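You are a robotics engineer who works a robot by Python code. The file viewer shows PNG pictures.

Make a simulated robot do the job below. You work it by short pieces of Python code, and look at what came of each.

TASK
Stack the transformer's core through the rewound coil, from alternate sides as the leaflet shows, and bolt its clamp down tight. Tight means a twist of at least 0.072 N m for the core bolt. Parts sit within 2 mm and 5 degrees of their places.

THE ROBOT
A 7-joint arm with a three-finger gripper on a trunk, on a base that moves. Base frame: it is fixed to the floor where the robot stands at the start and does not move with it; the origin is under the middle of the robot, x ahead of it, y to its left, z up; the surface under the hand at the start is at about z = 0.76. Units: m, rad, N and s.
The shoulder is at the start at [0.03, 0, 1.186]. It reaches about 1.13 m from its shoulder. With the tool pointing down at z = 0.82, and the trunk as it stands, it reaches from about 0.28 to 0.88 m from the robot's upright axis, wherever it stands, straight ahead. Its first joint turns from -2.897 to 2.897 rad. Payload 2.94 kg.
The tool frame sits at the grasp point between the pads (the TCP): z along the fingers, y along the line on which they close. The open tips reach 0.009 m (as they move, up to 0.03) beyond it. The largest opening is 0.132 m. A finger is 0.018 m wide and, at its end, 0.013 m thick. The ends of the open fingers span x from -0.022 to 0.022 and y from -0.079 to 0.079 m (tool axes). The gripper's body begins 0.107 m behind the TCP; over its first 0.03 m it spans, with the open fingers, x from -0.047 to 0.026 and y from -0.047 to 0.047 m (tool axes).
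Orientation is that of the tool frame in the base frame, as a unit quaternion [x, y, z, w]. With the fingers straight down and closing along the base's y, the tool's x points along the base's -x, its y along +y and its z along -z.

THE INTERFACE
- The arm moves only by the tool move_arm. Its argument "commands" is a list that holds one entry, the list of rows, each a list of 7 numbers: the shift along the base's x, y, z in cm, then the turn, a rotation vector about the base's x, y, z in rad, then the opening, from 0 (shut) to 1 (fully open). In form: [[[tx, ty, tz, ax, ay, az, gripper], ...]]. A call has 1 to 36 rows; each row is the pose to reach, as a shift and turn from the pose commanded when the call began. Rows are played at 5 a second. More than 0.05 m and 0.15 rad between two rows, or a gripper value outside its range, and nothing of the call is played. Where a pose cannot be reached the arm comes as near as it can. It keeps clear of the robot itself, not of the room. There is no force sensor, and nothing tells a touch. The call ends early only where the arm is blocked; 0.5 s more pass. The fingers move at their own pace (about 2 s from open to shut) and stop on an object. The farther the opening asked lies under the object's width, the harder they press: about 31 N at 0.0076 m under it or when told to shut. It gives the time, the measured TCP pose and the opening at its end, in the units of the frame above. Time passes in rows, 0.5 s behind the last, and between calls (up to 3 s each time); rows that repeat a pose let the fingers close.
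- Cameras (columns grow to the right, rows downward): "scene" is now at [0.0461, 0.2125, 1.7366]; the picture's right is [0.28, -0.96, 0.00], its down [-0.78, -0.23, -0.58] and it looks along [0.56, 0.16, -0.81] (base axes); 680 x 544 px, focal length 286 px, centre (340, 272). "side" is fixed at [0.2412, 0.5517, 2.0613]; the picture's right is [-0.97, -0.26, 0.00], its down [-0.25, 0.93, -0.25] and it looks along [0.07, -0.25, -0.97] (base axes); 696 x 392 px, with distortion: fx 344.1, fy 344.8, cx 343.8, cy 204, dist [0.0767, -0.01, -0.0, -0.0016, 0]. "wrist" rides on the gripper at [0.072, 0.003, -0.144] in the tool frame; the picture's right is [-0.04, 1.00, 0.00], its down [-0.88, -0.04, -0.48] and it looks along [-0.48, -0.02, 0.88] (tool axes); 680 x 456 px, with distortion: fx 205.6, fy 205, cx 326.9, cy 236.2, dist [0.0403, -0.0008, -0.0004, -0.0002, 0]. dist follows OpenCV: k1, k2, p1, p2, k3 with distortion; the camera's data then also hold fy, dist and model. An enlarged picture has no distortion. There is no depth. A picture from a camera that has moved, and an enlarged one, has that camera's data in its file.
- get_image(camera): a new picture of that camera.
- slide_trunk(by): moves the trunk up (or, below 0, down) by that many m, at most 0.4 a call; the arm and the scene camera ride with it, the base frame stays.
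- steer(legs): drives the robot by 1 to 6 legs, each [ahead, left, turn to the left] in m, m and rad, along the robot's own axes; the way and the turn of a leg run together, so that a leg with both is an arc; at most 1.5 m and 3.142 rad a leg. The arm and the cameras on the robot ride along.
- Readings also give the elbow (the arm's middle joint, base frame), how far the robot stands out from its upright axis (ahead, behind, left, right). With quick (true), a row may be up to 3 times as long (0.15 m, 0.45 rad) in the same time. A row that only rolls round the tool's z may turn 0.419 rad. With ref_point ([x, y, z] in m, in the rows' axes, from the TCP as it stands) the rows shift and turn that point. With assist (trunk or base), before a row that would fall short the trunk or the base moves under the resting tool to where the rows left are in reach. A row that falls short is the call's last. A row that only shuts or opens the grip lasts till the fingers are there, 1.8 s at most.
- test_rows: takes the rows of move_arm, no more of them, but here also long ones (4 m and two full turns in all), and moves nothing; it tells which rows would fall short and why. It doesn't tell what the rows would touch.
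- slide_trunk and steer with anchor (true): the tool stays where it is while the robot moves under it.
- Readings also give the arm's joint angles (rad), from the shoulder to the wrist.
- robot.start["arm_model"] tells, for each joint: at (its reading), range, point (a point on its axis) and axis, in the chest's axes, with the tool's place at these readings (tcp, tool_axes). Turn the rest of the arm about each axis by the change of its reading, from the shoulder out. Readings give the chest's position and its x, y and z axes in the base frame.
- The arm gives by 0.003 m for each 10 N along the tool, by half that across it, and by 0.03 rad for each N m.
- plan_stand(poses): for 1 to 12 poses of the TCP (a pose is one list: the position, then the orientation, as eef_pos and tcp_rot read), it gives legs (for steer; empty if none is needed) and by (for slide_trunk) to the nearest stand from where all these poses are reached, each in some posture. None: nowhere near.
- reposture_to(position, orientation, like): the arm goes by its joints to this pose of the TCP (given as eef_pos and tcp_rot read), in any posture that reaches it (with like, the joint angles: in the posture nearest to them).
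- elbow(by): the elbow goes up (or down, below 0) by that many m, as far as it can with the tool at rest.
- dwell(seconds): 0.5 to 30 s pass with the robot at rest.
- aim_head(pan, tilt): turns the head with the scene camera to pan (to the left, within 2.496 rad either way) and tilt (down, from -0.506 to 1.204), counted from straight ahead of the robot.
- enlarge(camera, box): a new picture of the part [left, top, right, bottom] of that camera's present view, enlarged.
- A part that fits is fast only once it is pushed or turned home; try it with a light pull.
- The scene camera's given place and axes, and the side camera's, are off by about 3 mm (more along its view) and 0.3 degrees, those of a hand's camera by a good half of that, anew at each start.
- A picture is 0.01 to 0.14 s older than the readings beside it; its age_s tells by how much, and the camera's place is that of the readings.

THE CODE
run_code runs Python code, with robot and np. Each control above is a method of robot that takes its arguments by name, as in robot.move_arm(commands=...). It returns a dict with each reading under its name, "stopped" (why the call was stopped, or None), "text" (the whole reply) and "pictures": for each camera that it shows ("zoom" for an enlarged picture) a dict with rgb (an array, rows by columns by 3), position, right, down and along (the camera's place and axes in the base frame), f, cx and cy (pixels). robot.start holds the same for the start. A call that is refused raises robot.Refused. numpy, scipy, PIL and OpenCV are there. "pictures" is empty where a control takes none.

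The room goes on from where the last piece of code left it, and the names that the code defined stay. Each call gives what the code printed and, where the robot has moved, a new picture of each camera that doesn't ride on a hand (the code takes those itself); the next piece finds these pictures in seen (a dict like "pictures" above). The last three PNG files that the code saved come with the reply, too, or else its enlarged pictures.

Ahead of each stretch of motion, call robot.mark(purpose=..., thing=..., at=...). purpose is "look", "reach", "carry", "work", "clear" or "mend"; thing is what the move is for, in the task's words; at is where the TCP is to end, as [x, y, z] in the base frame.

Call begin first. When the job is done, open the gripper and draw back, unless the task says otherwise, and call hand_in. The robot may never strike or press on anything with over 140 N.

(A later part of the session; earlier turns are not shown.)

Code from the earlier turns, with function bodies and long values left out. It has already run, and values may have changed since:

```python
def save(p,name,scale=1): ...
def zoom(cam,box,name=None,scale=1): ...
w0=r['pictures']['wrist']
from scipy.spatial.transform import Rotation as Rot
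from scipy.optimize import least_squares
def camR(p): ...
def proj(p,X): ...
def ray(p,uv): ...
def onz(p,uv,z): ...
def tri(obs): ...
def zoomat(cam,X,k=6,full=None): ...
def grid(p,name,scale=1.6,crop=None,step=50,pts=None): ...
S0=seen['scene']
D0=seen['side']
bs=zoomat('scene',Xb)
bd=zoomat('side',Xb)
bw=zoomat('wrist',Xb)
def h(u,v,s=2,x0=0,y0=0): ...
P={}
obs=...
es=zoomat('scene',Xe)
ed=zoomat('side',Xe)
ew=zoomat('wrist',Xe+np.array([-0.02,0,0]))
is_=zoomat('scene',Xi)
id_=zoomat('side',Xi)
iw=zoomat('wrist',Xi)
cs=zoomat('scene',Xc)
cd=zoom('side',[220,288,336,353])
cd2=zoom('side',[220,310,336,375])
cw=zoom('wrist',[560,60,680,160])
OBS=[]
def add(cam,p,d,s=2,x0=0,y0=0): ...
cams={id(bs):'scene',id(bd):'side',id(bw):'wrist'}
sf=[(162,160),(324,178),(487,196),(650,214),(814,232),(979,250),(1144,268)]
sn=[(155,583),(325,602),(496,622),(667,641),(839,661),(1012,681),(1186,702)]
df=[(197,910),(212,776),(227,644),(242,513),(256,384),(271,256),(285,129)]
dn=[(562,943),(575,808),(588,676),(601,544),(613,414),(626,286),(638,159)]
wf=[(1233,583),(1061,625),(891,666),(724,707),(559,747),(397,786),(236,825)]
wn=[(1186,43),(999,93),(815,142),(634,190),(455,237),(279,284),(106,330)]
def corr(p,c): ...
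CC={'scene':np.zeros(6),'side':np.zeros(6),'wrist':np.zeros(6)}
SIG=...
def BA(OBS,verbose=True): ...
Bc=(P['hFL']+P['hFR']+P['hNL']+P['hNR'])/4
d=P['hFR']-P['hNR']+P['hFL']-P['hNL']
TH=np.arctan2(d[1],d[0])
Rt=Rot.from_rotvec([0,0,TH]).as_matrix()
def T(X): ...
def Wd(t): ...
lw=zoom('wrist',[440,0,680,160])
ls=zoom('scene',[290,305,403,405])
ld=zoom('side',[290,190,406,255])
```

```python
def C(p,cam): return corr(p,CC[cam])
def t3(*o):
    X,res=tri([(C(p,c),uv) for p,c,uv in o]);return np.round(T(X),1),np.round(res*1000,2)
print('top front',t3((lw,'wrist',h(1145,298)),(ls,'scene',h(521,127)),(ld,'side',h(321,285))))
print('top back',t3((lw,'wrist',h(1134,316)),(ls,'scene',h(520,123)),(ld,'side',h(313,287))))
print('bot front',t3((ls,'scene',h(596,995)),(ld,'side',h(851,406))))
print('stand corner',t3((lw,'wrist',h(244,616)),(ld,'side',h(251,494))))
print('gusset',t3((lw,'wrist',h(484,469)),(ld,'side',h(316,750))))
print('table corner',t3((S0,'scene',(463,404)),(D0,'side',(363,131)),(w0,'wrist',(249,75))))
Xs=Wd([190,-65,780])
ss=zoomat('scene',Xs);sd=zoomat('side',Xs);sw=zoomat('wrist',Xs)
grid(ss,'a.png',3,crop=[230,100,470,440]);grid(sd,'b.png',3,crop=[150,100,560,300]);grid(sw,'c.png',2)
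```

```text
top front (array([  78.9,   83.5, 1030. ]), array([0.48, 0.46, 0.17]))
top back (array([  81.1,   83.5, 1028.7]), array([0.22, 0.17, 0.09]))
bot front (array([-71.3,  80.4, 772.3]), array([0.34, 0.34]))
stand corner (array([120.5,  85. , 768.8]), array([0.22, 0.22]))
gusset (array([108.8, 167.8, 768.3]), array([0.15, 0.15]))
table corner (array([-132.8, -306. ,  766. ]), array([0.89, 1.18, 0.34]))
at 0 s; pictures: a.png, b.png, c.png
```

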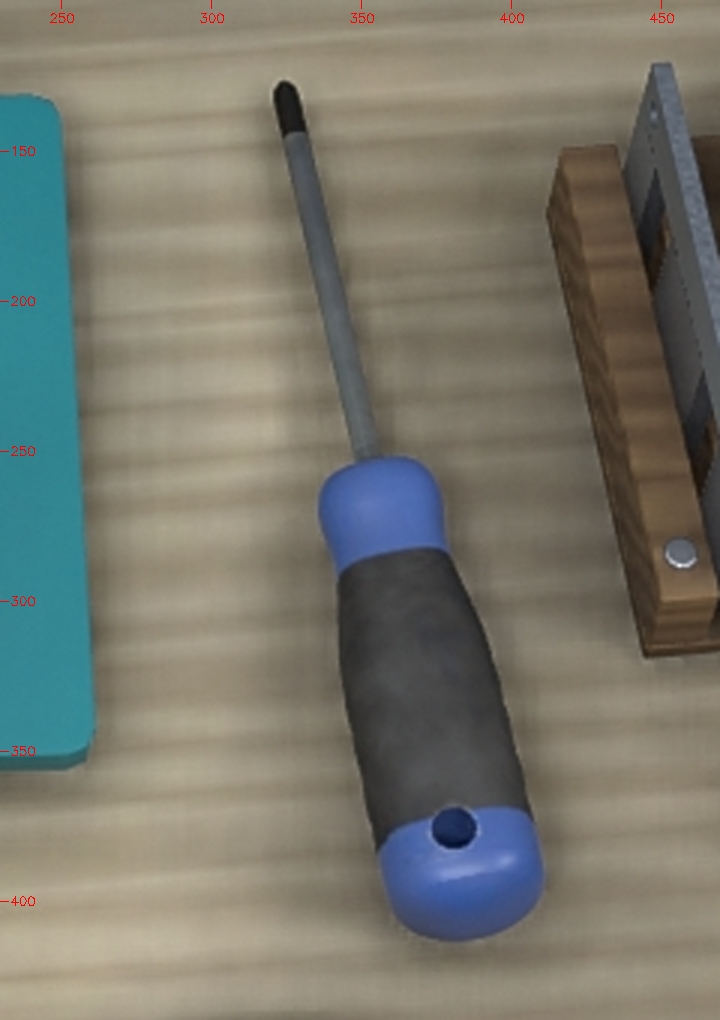

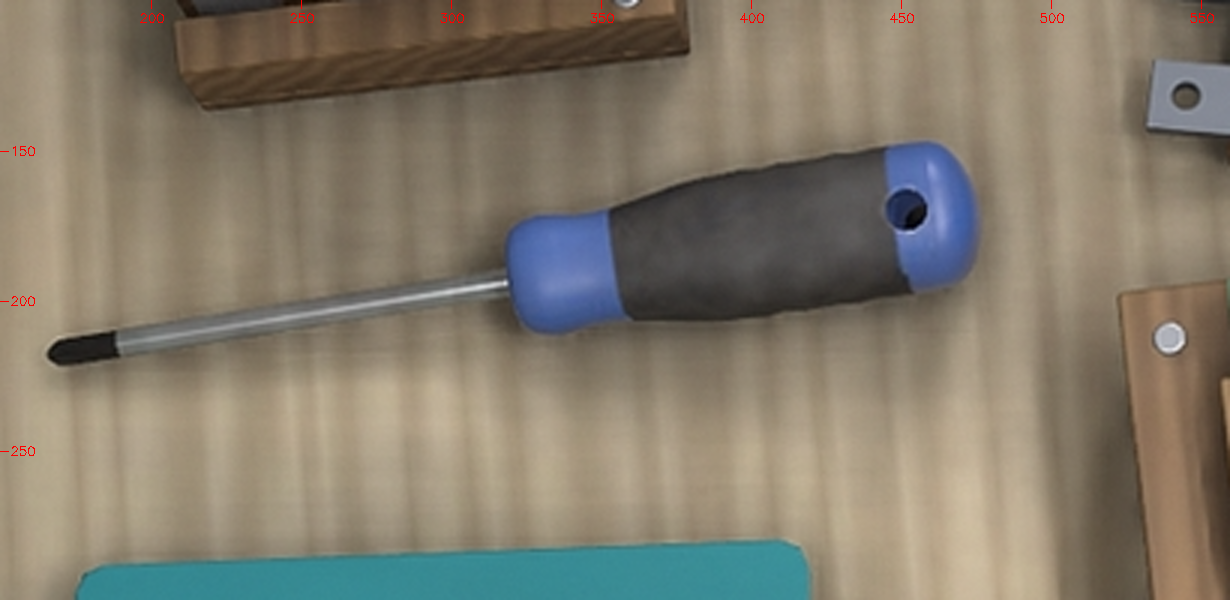

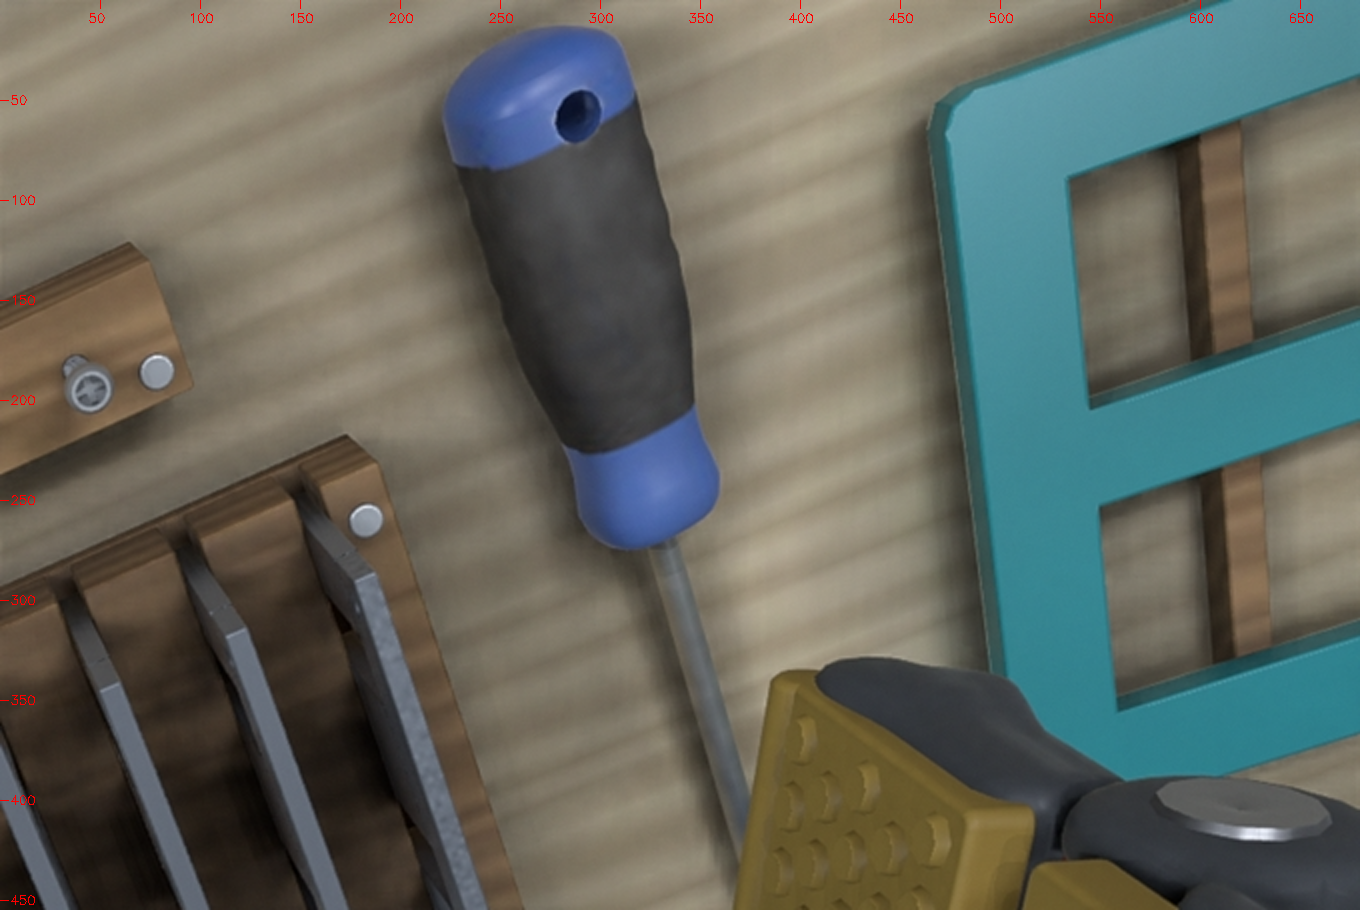

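```python
cs2=zoomat('scene',Wd([290,458,800]))
uv=proj(C(cs2,'scene'),Wd([290,450,800]))[0];print(uv)
x0,y0=int(uv[0])-90,int(uv[1])-90
grid(cs2,'a.png',6,crop=[x0,y0,x0+180,y0+180],step=20);print(x0,y0)
uv=proj(C(cd2,'side'),Wd([290,458,800]))[0];x1,y1=int(uv[0])-100,int(uv[1])-80
grid(cd2,'b.png',6,crop=[x1,y1,x1+200,y1+160],step=20);print(x1,y1)
ld2=zoom('side',[290,325,406,390]);grid(ld2,'c.png',2)
```

```text
[354.4068 271.1035]
264 181
201 127
at 0 s; pictures: a.png, b.png, c.png
```

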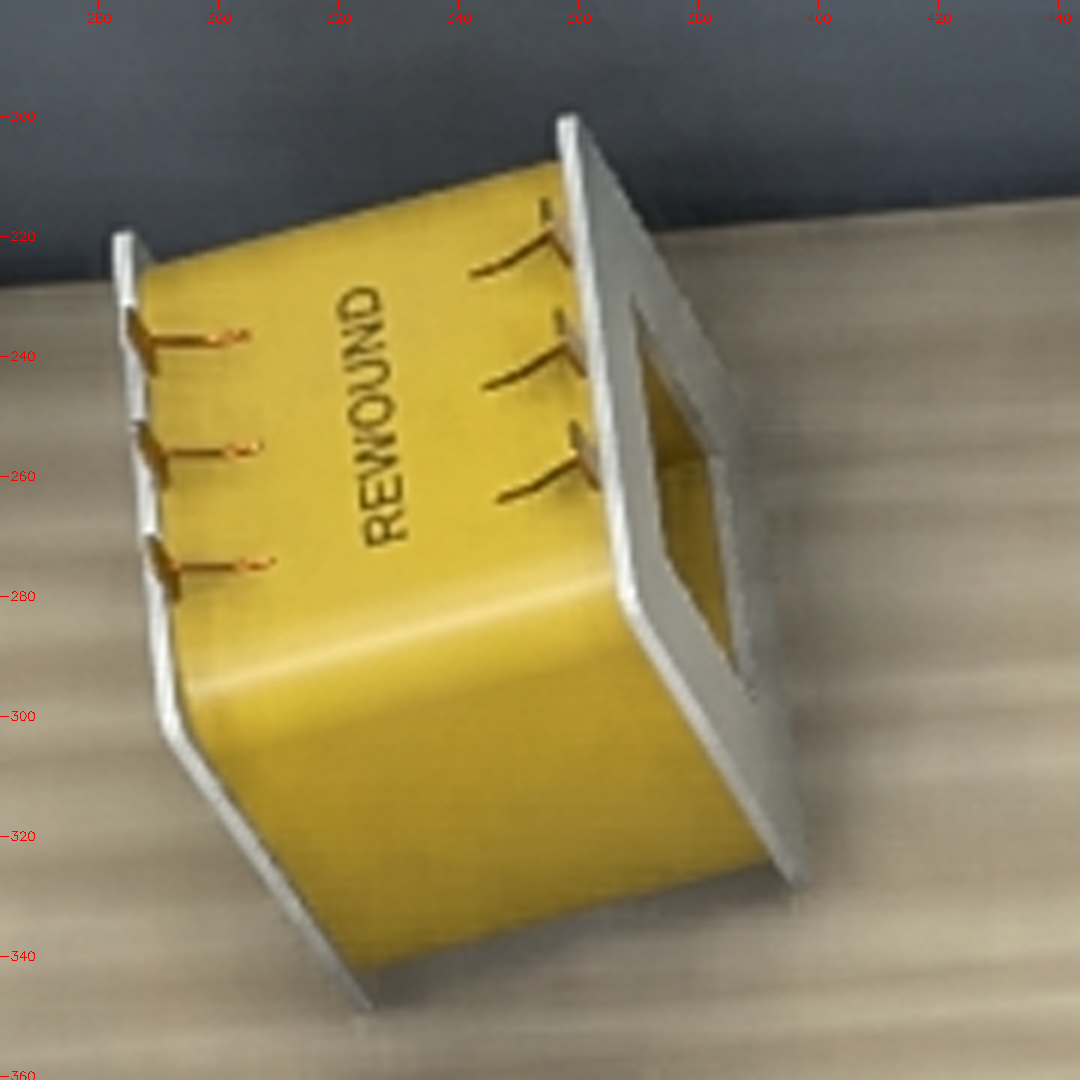

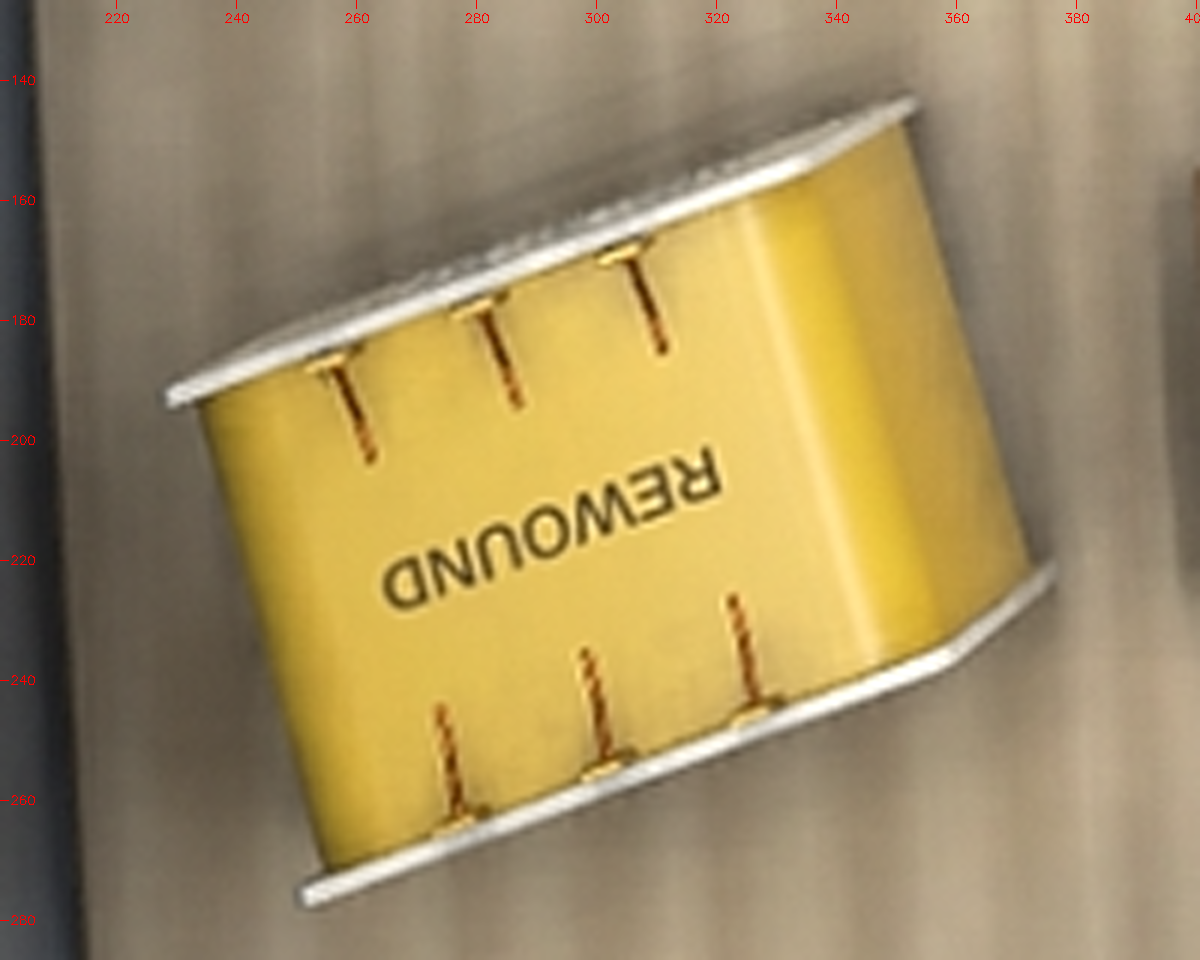

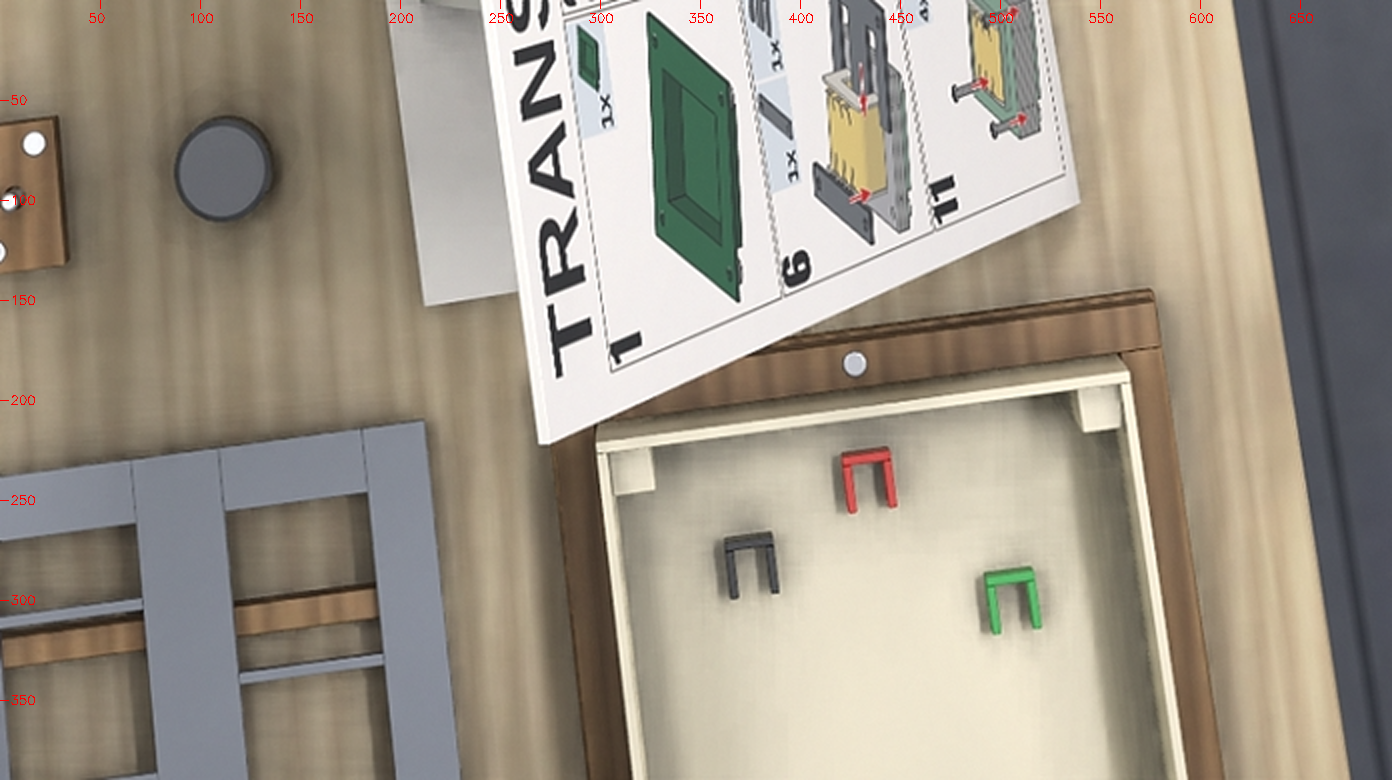

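```python
A=C(cs2,'scene');Bd=C(cd2,'side')
hs=lambda u,v:h(u,v,6,x0,y0); hd=lambda u,v:h(u,v,6,x1,y1)
co={}
for n,a,b in [('tFR',(568,116),(168,398)),('tFL',(123,232),(302,897)),('tNR',(627,604),(806,163)),('tNL',(170,735),(949,657)),('bNR',(797,884),(916,101)),('bNL',(368,1008),(1054,570))]:
    X,res=tri([(A,hs(*a)),(Bd,hd(*b))]);co[n]=X;print(n,np.round(T(X),1),res*1000)
# right flange's outer plane
for n,b in [('tFR',(168,398)),('tFL',(302,897)),('tNR',(806,163)),('tNL',(949,657))]:
    print(n,np.round(T(onz(Bd,hd(*b),0.8295)),1))
a=onz(Bd,hd(168,398),0.8295);b=onz(Bd,hd(806,163),0.8295);e=(a-b)/np.linalg.norm(a-b);n=np.array([e[1],-e[0],0]);p0=(a+b)/2+n*0.0008
def onplane(p,uv,p0,n):
    d=ray(p,uv);return p['position']+d*((p0-p['position'])@n)/(d@n)
for k,q in {'wTF':(634,297),'wTN':(667,555),'wBN':(752,700),'wBF':(722,452),'fTF':(577,114),'fTN':(636,602),'fBN':(806,885)}.items():
    X=onplane(A,hs(*q),p0,n);print(k,round((X-p0)@e*1000,1),round(X[2]*1000,1))
W_=C(cw,'wrist')
for k,q in {'wBN':(1237,428),'wBF':(1238,558),'fBN':(1144,364),'fBF':(1152,614)}.items():
    X=onplane(W_,h(*q),p0,n);print('w',k,round((X-p0)@e*1000,1),round(X[2]*1000,1))
L2=C(ld2,'side')
for k,q,z in [('standFL',(425,305),.768),('leafBL',(1080,203),.772),('leafTL',(550,443),1.03),('jigNR',(1152,290),.767),('greyNR',(423,421),.78),('knob',(222,168),.78)]:
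    print(k,np.round(T(onz(L2,h(*q),z)),1))
```

```text
tFR [323.3 442.6 829.8] [0.0786 0.0786]
tFL [313.8 486.6 829.7] [0.0106 0.0106]
tNR [263.7 429.6 830.2] [0.0337 0.0337]
tNL [254.  473.7 828.9] [0.1427 0.1427]
bNR [264.3 430.  769.1] [0.1536 0.1536]
bNL [254.8 473.9 767.8] [0.0609 0.0609]
tFR [323.3 442.6 829.5]
tFL [313.8 486.6 829.5]
tNR [263.8 429.6 829.5]
tNL [254.  473.5 829.5]
wTF 17.2 813.8
wTN -15.4 814.1
wBN -16.0 784.4
wBF 16.5 782.9
fTF 31.3 828.6
fTN -30.5 830.0
fBN -31.5 770.9
w wBN -15.3 782.3
w wBF 16.9 782.3
w fBN -31.7 767.2
w fBF 32.1 767.4
standFL [110.3 503.  768. ]
leafBL [-81.2 498.5 772. ]
leafTL [  68.6  501.8 1030. ]
jigNR [-98.8 525.  767. ]
greyNR [113.5 531.9 780. ]
knob [163.6 457.7 780. ]
at 0 s; pictures: none, as the robot has not moved
```

```python
fs=zoom('scene',[400,290,680,514]);fd=zoom('side',[240,0,520,158]);fw=zoom('wrist',[0,0,360,241])
grid(fs,'a.png',2);grid(fd,'b.png',2);grid(fw,'c.png',2)
```

```text
at 0 s; pictures: a.png, b.png, c.png
```

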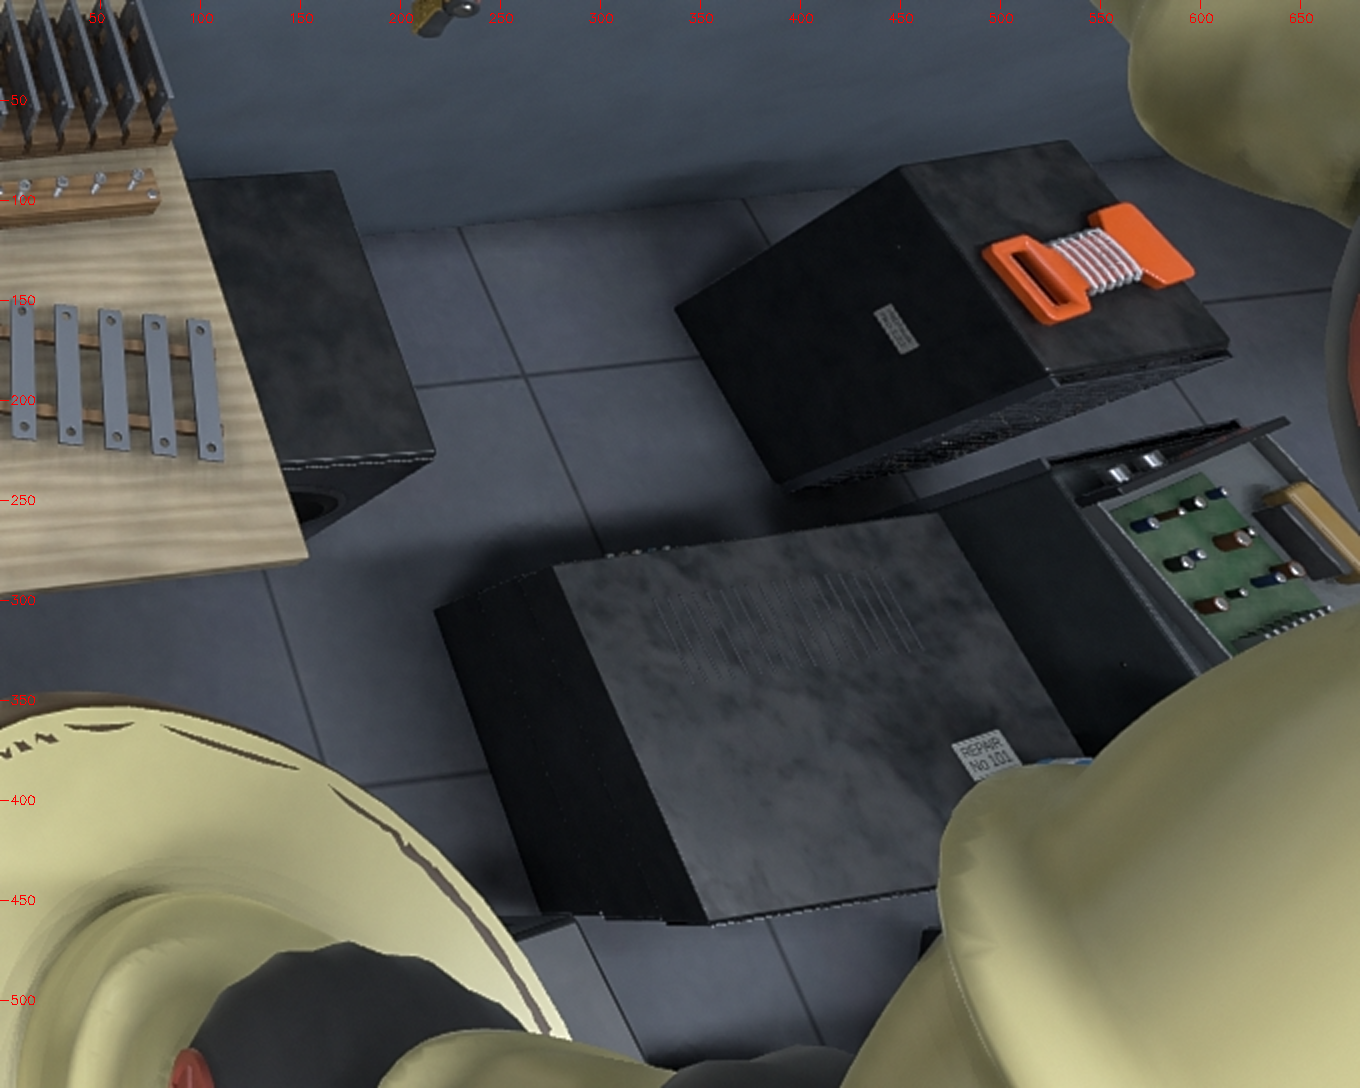

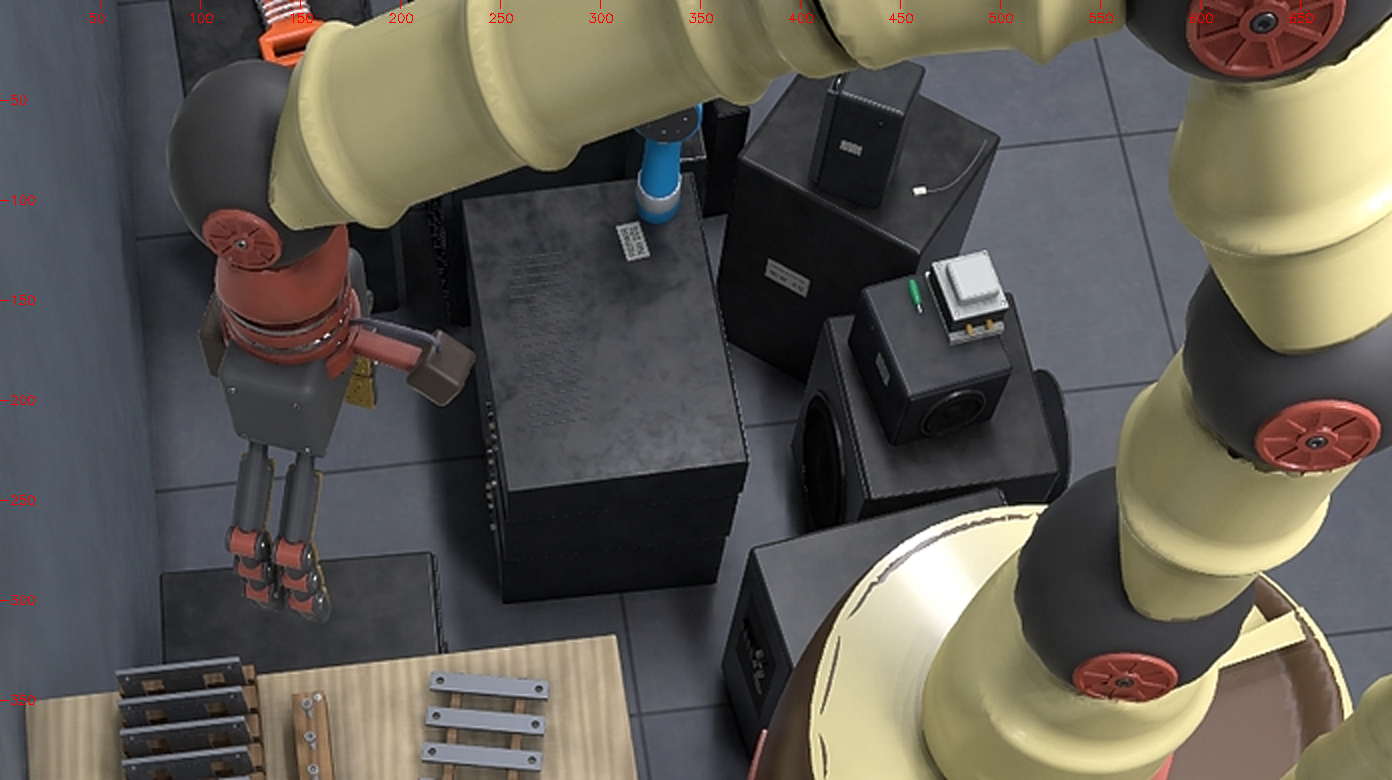

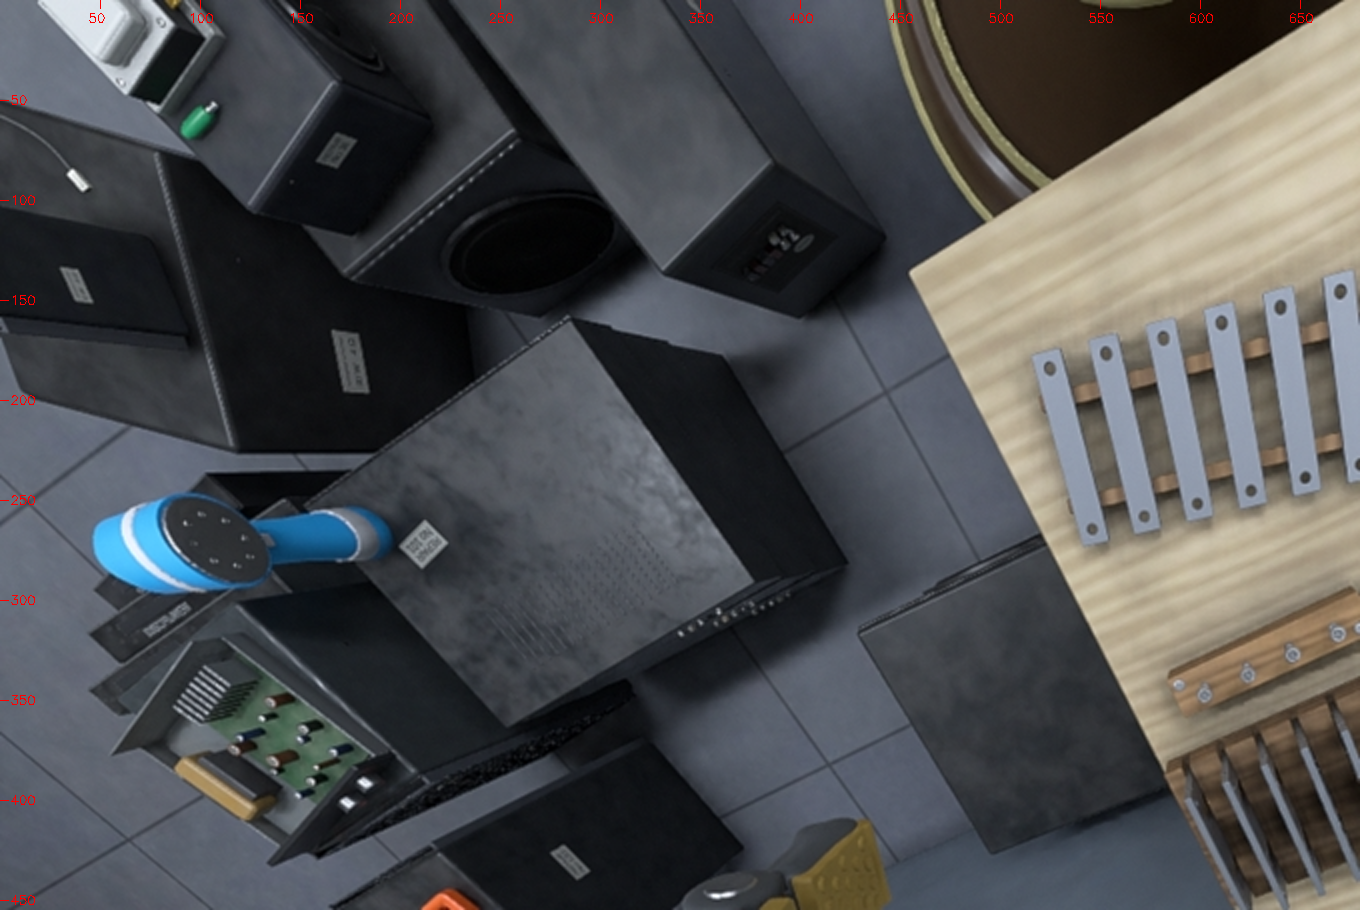

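```python
print('box by table',t3((fs,'scene',h(436,452)),(fd,'side',h(434,552)),(fw,'wrist',h(859,631))))
print('box by table far',t3((fs,'scene',h(333,171)),(fd,'side',h(161,574)),(fw,'wrist',h(992,853))))
print('amp',t3((fs,'scene',h(556,566)),(fd,'side',h(506,490)),(fw,'wrist',h(755,581))))
print('amp',t3((fs,'scene',h(709,921)),(fd,'side',h(748,462)),(fw,'wrist',h(572,317))))
print('near speaker',t3((fd,'side',h(752,549)),(fw,'wrist',h(663,271))))
print('near speaker floor',np.round(T(onz(C(fw,'wrist'),h(886,237),0))),np.round(T(onz(C(fw,'wrist'),h(700,2),0))))
print('spk orange',t3((fs,'scene',h(1055,377)),(fw,'wrist',h(433,847))))
print('dryer',t3((fd,'side',h(668,120)),(fw,'wrist',h(215,540))))
print('wall floor',np.round(T(onz(C(fs,'scene'),h(460,228),0))))
print('robot',T([0,0,0]))
AM=robot.start['arm_model']
q0=np.array(AM['at']);JP=np.array(AM['point']);JA=np.array(AM['axis']);JA/=np.linalg.norm(JA,axis=1)[:,None];JR=np.array(AM['range'])
tcp0=np.array(AM['tcp']);R0=np.array(AM['tool_axes']).T
def fk(q,chest,Rc=np.eye(3)):
    R=np.eye(3);t=np.zeros(3);pts=[]
    for i in range(7):
        pts.append(R@JP[i]+t)
        Ri=Rot.from_rotvec(JA[i]*(q[i]-q0[i])).as_matrix()
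        t=t+R@(JP[i]-Ri@JP[i]);R=R@Ri
    return chest+Rc@(R@tcp0+t),Rc@R@R0,np.array(pts)@Rc.T+chest
st=robot.start
print(fk(np.array(st['joint angles']),np.array(st['chest position']),np.array(st['chest axes']).T))
```

```text
box by table (array([  -0.4, -616.4,  385.5]), array([1.59, 0.91, 1.91]))
box by table far (array([ 293.5, -634.9,  368.6]), array([0.75, 0.77, 1.49]))
amp (array([ -94.7, -733.6,  297.5]), array([2.35, 1.72, 2.99]))
amp (array([-371.7, -734.8,  299.3]), array([2.09, 1.24, 2.79]))
near speaker (array([-357.1, -618.5,  310.5]), array([0.64, 0.64]))
near speaker floor [-382. -472.    0.] [-645. -539.   -0.]
spk orange (array([   -4.7, -1200.3,   426.7]), array([2.15, 2.15]))
dryer (array([ -306.6, -1041.6,   494.8]), array([2., 2.]))
wall floor [ 352. -971.   -0.]
robot [-402.3536  -82.2477    0.    ]
(array([0.4929, 0.0426, 1.1471]), array([[-1.    ,  0.    ,  0.0007],
       [-0.    ,  1.    ,  0.0001],
       [-0.0007,  0.0001, -1.    ]]), array([[ 0.0309,  0.0005,  1.0081],
       [ 0.0309,  0.0004,  1.1861],
       [ 0.0241, -0.0002,  1.4095],
       [ 0.1287,  0.0094,  1.6113],
       [ 0.2609,  0.0214,  1.572 ],
       [ 0.4928,  0.0426,  1.4151],
       [ 0.4928,  0.0426,  1.3451]]))
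at 0 s; pictures: none, as the robot has not moved
```

```python
U,V,Z=np.eye(3)
def Rax(x,z):
    z=np.array(z,float);z/=np.linalg.norm(z);x=np.array(x,float);x-=z*(x@z);x/=np.linalg.norm(x);return np.stack([x,np.cross(z,x),z],1)
def rot(ax,deg): return Rot.from_rotvec(np.array(ax,float)/np.linalg.norm(ax)*np.radians(deg)).as_matrix()
def down(yaw): return rot(Z,yaw)@Rax(-U,-Z)   # yaw 0: camera on the near side; -90: camera left; +90: camera right
chest0=np.array(st['chest position'])
def ik(pT,RT,chest=chest0,qi=None,w=0.02):
    p=Wd(pT);R=Rt@RT;qi=q0 if qi is None else qi
    def f(q):
        a,b,_=fk(q,chest);return np.concatenate([(a-p)*10,Rot.from_matrix(b@R.T).as_rotvec()*3,w*0.1*(q-qi)])
    s=least_squares(f,np.clip(qi,JR[:,0]+1e-3,JR[:,1]-1e-3),bounds=(JR[:,0],JR[:,1]))
    return s.x,np.linalg.norm(s.fun[:3])*100,np.degrees(np.linalg.norm(s.fun[3:6])/3)
Rpick=Rax(Z,V)
for dz in (0,-0.1,-0.2):
  for dv in (0,-80):
    ch=chest0+[0,0,dz]+Rt@np.array([0,dv/1000,0])
    print('dz',dz,'dv',dv)
    for n,pT,RT in [('E7',[214,-306,818],Rpick),('E7pre',[214,-340,830],Rpick),('E1',[214,-156,818],Rpick),('coil',[289,458,820],down(12)),('clamp',[245,312,790],down(10)),('insL',[0,60,848],down(-90)),('insR',[0,-60,848],down(90))]:
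        qi=np.array([-0.4,0.5,0.5,1.2,-1.5,1.7,0]) if n[0]=='E' else q0
        best=min((ik(pT,RT,ch,qq) for qq in (qi,qi*[1,1,1,1,-1,1,1])),key=lambda r:r[1]+r[2]*5)
        print('  ',n,np.round(best[0],2),round(best[1],1),round(best[2],1))
```

```text
dz 0 dv 0
   E7 [ 0.3   1.78 -0.18  0.79  1.03  2.01  0.63] 2.4 0.8
   E7pre [ 0.34  1.76 -0.18  0.78  1.02  2.01  0.65] 9.2 2.9
   E1 [0.13 1.35 0.42 0.84 1.12 1.82 0.47] 0.0 0.0
   coil [-1.08  1.69 -0.18  0.28  0.    1.35  0.48] 1.0 0.2
   clamp [-0.97  1.04  0.25  1.07  0.    0.78  0.4 ] 0.0 0.0
   insL [-0.78  0.23  0.72  1.93  0.01  0.27  1.96] 0.0 0.0
   insR [-0.48  0.17  0.76  1.99  0.    0.23 -1.48] 0.0 0.0
dz 0 dv -80
   E7 [0.21 1.46 0.32 0.73 1.07 1.91 0.55] 0.0 0.0
   E7pre [0.25 1.49 0.28 0.68 1.05 1.96 0.59] 0.0 0.0
   E1 [0.02 1.26 0.5  0.94 1.2  1.74 0.41] 0.0 0.0
   coil [-1.15  1.68 -0.18  0.28  0.    1.27  0.55] 30.9 5.2
   clamp [-1.05  1.2   0.15  0.89  0.    0.91  0.49] 0.0 0.0
   insL [-0.95  0.29  0.67  1.86  0.01  0.32  2.12] 0.0 0.0
   insR [-0.68  0.19  0.74  1.95  0.    0.25 -1.28] 0.0 0.0
dz -0.1 dv 0
   E7 [ 0.3   1.55 -0.18  1.04  1.02  2.01  0.61] 0.2 0.1
   E7pre [ 0.34  1.53 -0.18  1.02  1.01  2.01  0.63] 6.8 2.5
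   E1 [0.13 1.09 0.49 1.01 1.12 1.83 0.5 ] 0.0 0.0
   coil [-1.08  1.45 -0.11  0.43  0.    1.38  0.48] 0.0 0.0
   clamp [-0.97  0.89  0.24  1.13  0.    0.89  0.4 ] 0.0 0.0
   insL [-0.78  0.05  0.59  2.03  0.    0.48  1.96] 0.0 0.0
   insR [-0.48 -0.01  0.61  2.09  0.    0.45 -1.48] 0.0 0.0
dz -0.1 dv -80
   E7 [0.21 1.19 0.42 0.9  1.07 1.92 0.56] 0.0 0.0
   E7pre [0.25 1.22 0.37 0.85 1.06 1.96 0.6 ] 0.0 0.0
   E1 [0.02 1.01 0.56 1.1  1.21 1.75 0.44] 0.0 0.0
   coil [-1.15  1.57 -0.18  0.28  0.    1.39  0.55] 27.5 4.7
   clamp [-1.05  1.04  0.15  0.95  0.    1.    0.49] 0.0 0.0
   insL [-0.95  0.13  0.56  1.94  0.    0.51  2.13] 0.0 0.0
   insR [-0.68  0.02  0.6   2.05  0.    0.46 -1.28] 0.0 0.0
dz -0.2 dv 0
   E7 [ 0.3   1.34 -0.18  1.22  1.04  2.01  0.64] 2.4 1.0
   E7pre [ 0.34  1.33 -0.18  1.2   1.03  2.01  0.67] 9.0 3.5
   E1 [0.13 0.88 0.51 1.13 1.14 1.86 0.56] 0.0 0.0
   coil [-1.08  1.46 -0.18  0.28  0.    1.58  0.48] 1.2 0.2
   clamp [-0.97  0.78  0.2   1.14  0.    1.03  0.4 ] 0.0 0.0
   insL [-0.78 -0.08  0.46  2.05  0.    0.71  1.96] 0.0 0.0
   insR [-0.48 -0.14  0.47  2.12  0.    0.7  -1.48] 0.0 0.0
dz -0.2 dv -80
   E7 [0.21 0.97 0.45 1.02 1.09 1.94 0.61] 0.0 0.0
   E7pre [0.25 1.01 0.41 0.97 1.08 1.99 0.65] 0.0 0.0
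   E1 [0.02 0.8  0.56 1.23 1.22 1.78 0.51] 0.0 0.0
   coil [-1.15  1.46 -0.18  0.28  0.    1.49  0.55] 30.7 5.2
   clamp [-1.05  0.94  0.11  0.96  0.    1.14  0.49] 0.0 0.0
   insL [-0.95  0.    0.44  1.96  0.    0.74  2.13] 0.0 0.0
   insR [-0.68 -0.11  0.46  2.08  0.    0.7  -1.28] 0.0 0.0
at 0 s; pictures: none, as the robot has not moved
```

```python
Ds=C(D0,'side')
for uv in [(388,160),(389,150),(392,180),(372,200)]:
    d=ray(Ds,uv);p=Ds['position'];t=-(p[:2]@d[:2])/(d[:2]@d[:2]);X=p+t*d;print(uv,np.linalg.norm(X[:2]),X[2])
for du,dv in [(0,-60),(0,-80),(30,-70),(40,-80),(-30,-80)]:
    ch=chest0+Rt@np.array([du/1000,dv/1000,0]);print(du,dv)
    for n,pT,RT in [('E7',[214,-306,818],Rpick),('E7up',[214,-306,850],Rpick),('coil10',[289,458,830],rot(Z,12)@rot(V,-10)@down(0)),('coil20',[289,458,830],rot(Z,12)@rot(V,-20)@down(0)),('I1',[14,-88,795],down(-90))]:
        qi=np.array([0.3,1.0,0.5,1.2,1.1,1.7,0.5]) if n[0]=='E' else q0
        b=ik(pT,RT,ch,qi);print('  ',n,np.round(b[0],2),round(b[1],1),round(b[2],1))
gs=zoom('scene',[415,215,528,305]);gw=zoom('wrist',[400,175,560,282]);gw2=zoom('wrist',[100,200,270,314])
grid(gs,'a.png',2);grid(gw,'b.png',2);grid(gw2,'c.png',2)
```

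```text
(388, 160) 0.20449194996513712 0.7519593507941773
(389, 150) 0.2128627782558311 0.85188452641938
(392, 180) 0.1572239315852569 0.5109122732994742
(372, 200) 0.219331194813564 0.14815388766268178
0 -60
   E7 [0.23 1.51 0.25 0.72 1.06 1.94 0.57] 0.0 0.0
   E7up [0.23 1.42 0.29 0.78 1.05 1.93 0.56] 0.0 0.0
   coil10 [-1.16  1.68 -0.18  0.29 -0.1   1.22  0.59] 0.6 0.1
   coil20 [-1.19  1.31  0.07  0.7  -0.27  0.79  0.76] 0.0 0.0
   I1 [-0.55  0.31  0.79  1.88  0.    0.16  1.73] 0.0 0.0
0 -80
   E7 [0.21 1.47 0.28 0.76 1.07 1.91 0.54] 0.0 0.0
   E7up [0.21 1.38 0.32 0.82 1.06 1.91 0.54] 0.0 0.0
   coil10 [-1.18  1.68 -0.18  0.28 -0.1   1.19  0.61] 8.6 1.4
   coil20 [-1.21  1.4   0.01  0.6  -0.26  0.86  0.75] 0.0 0.0
   I1 [-0.6   0.32  0.78  1.88  0.01  0.17  1.78] 0.0 0.0
30 -70
   E7 [0.25 1.41 0.33 0.82 1.01 1.9  0.48] 0.0 0.0
   E7up [0.25 1.33 0.36 0.89 1.01 1.9  0.48] 0.0 0.0
   coil10 [-1.19  1.45 -0.04  0.54 -0.11  1.05  0.65] 0.0 0.0
   coil20 [-1.22  1.24  0.12  0.77 -0.3   0.75  0.82] 0.0 0.0
   I1 [-0.6   0.28  0.82  1.94  0.01  0.11  1.77] 0.0 0.0
40 -80
   E7 [0.25 1.37 0.37 0.87 1.01 1.87 0.45] 0.0 0.0
   E7up [0.25 1.29 0.39 0.93 1.01 1.88 0.45] 0.0 0.0
   coil10 [-1.21  1.45 -0.04  0.54 -0.11  1.05  0.66] 0.0 0.0
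   coil20 [-1.24  1.25  0.11  0.77 -0.3   0.76  0.84] 0.0 0.0
   I1 [-0.63  0.51  0.45  2.18  0.86  0.    0.95] 0.0 0.0
-30 -80
   E7 [0.19 1.57 0.2  0.66 1.11 1.93 0.63] 0.0 0.0
   E7up [0.19 1.47 0.24 0.73 1.11 1.93 0.62] 0.0 0.0
   coil10 [-1.15  1.68 -0.18  0.28 -0.1   1.16  0.58] 21.0 3.4
   coil20 [-1.18  1.67 -0.17  0.31 -0.22  1.05  0.67] 0.0 0.0
   I1 [-0.59  0.37  0.74  1.82  0.    0.21  1.77] 0.0 0.0
at 0 s; pictures: a.png, b.png, c.png
```

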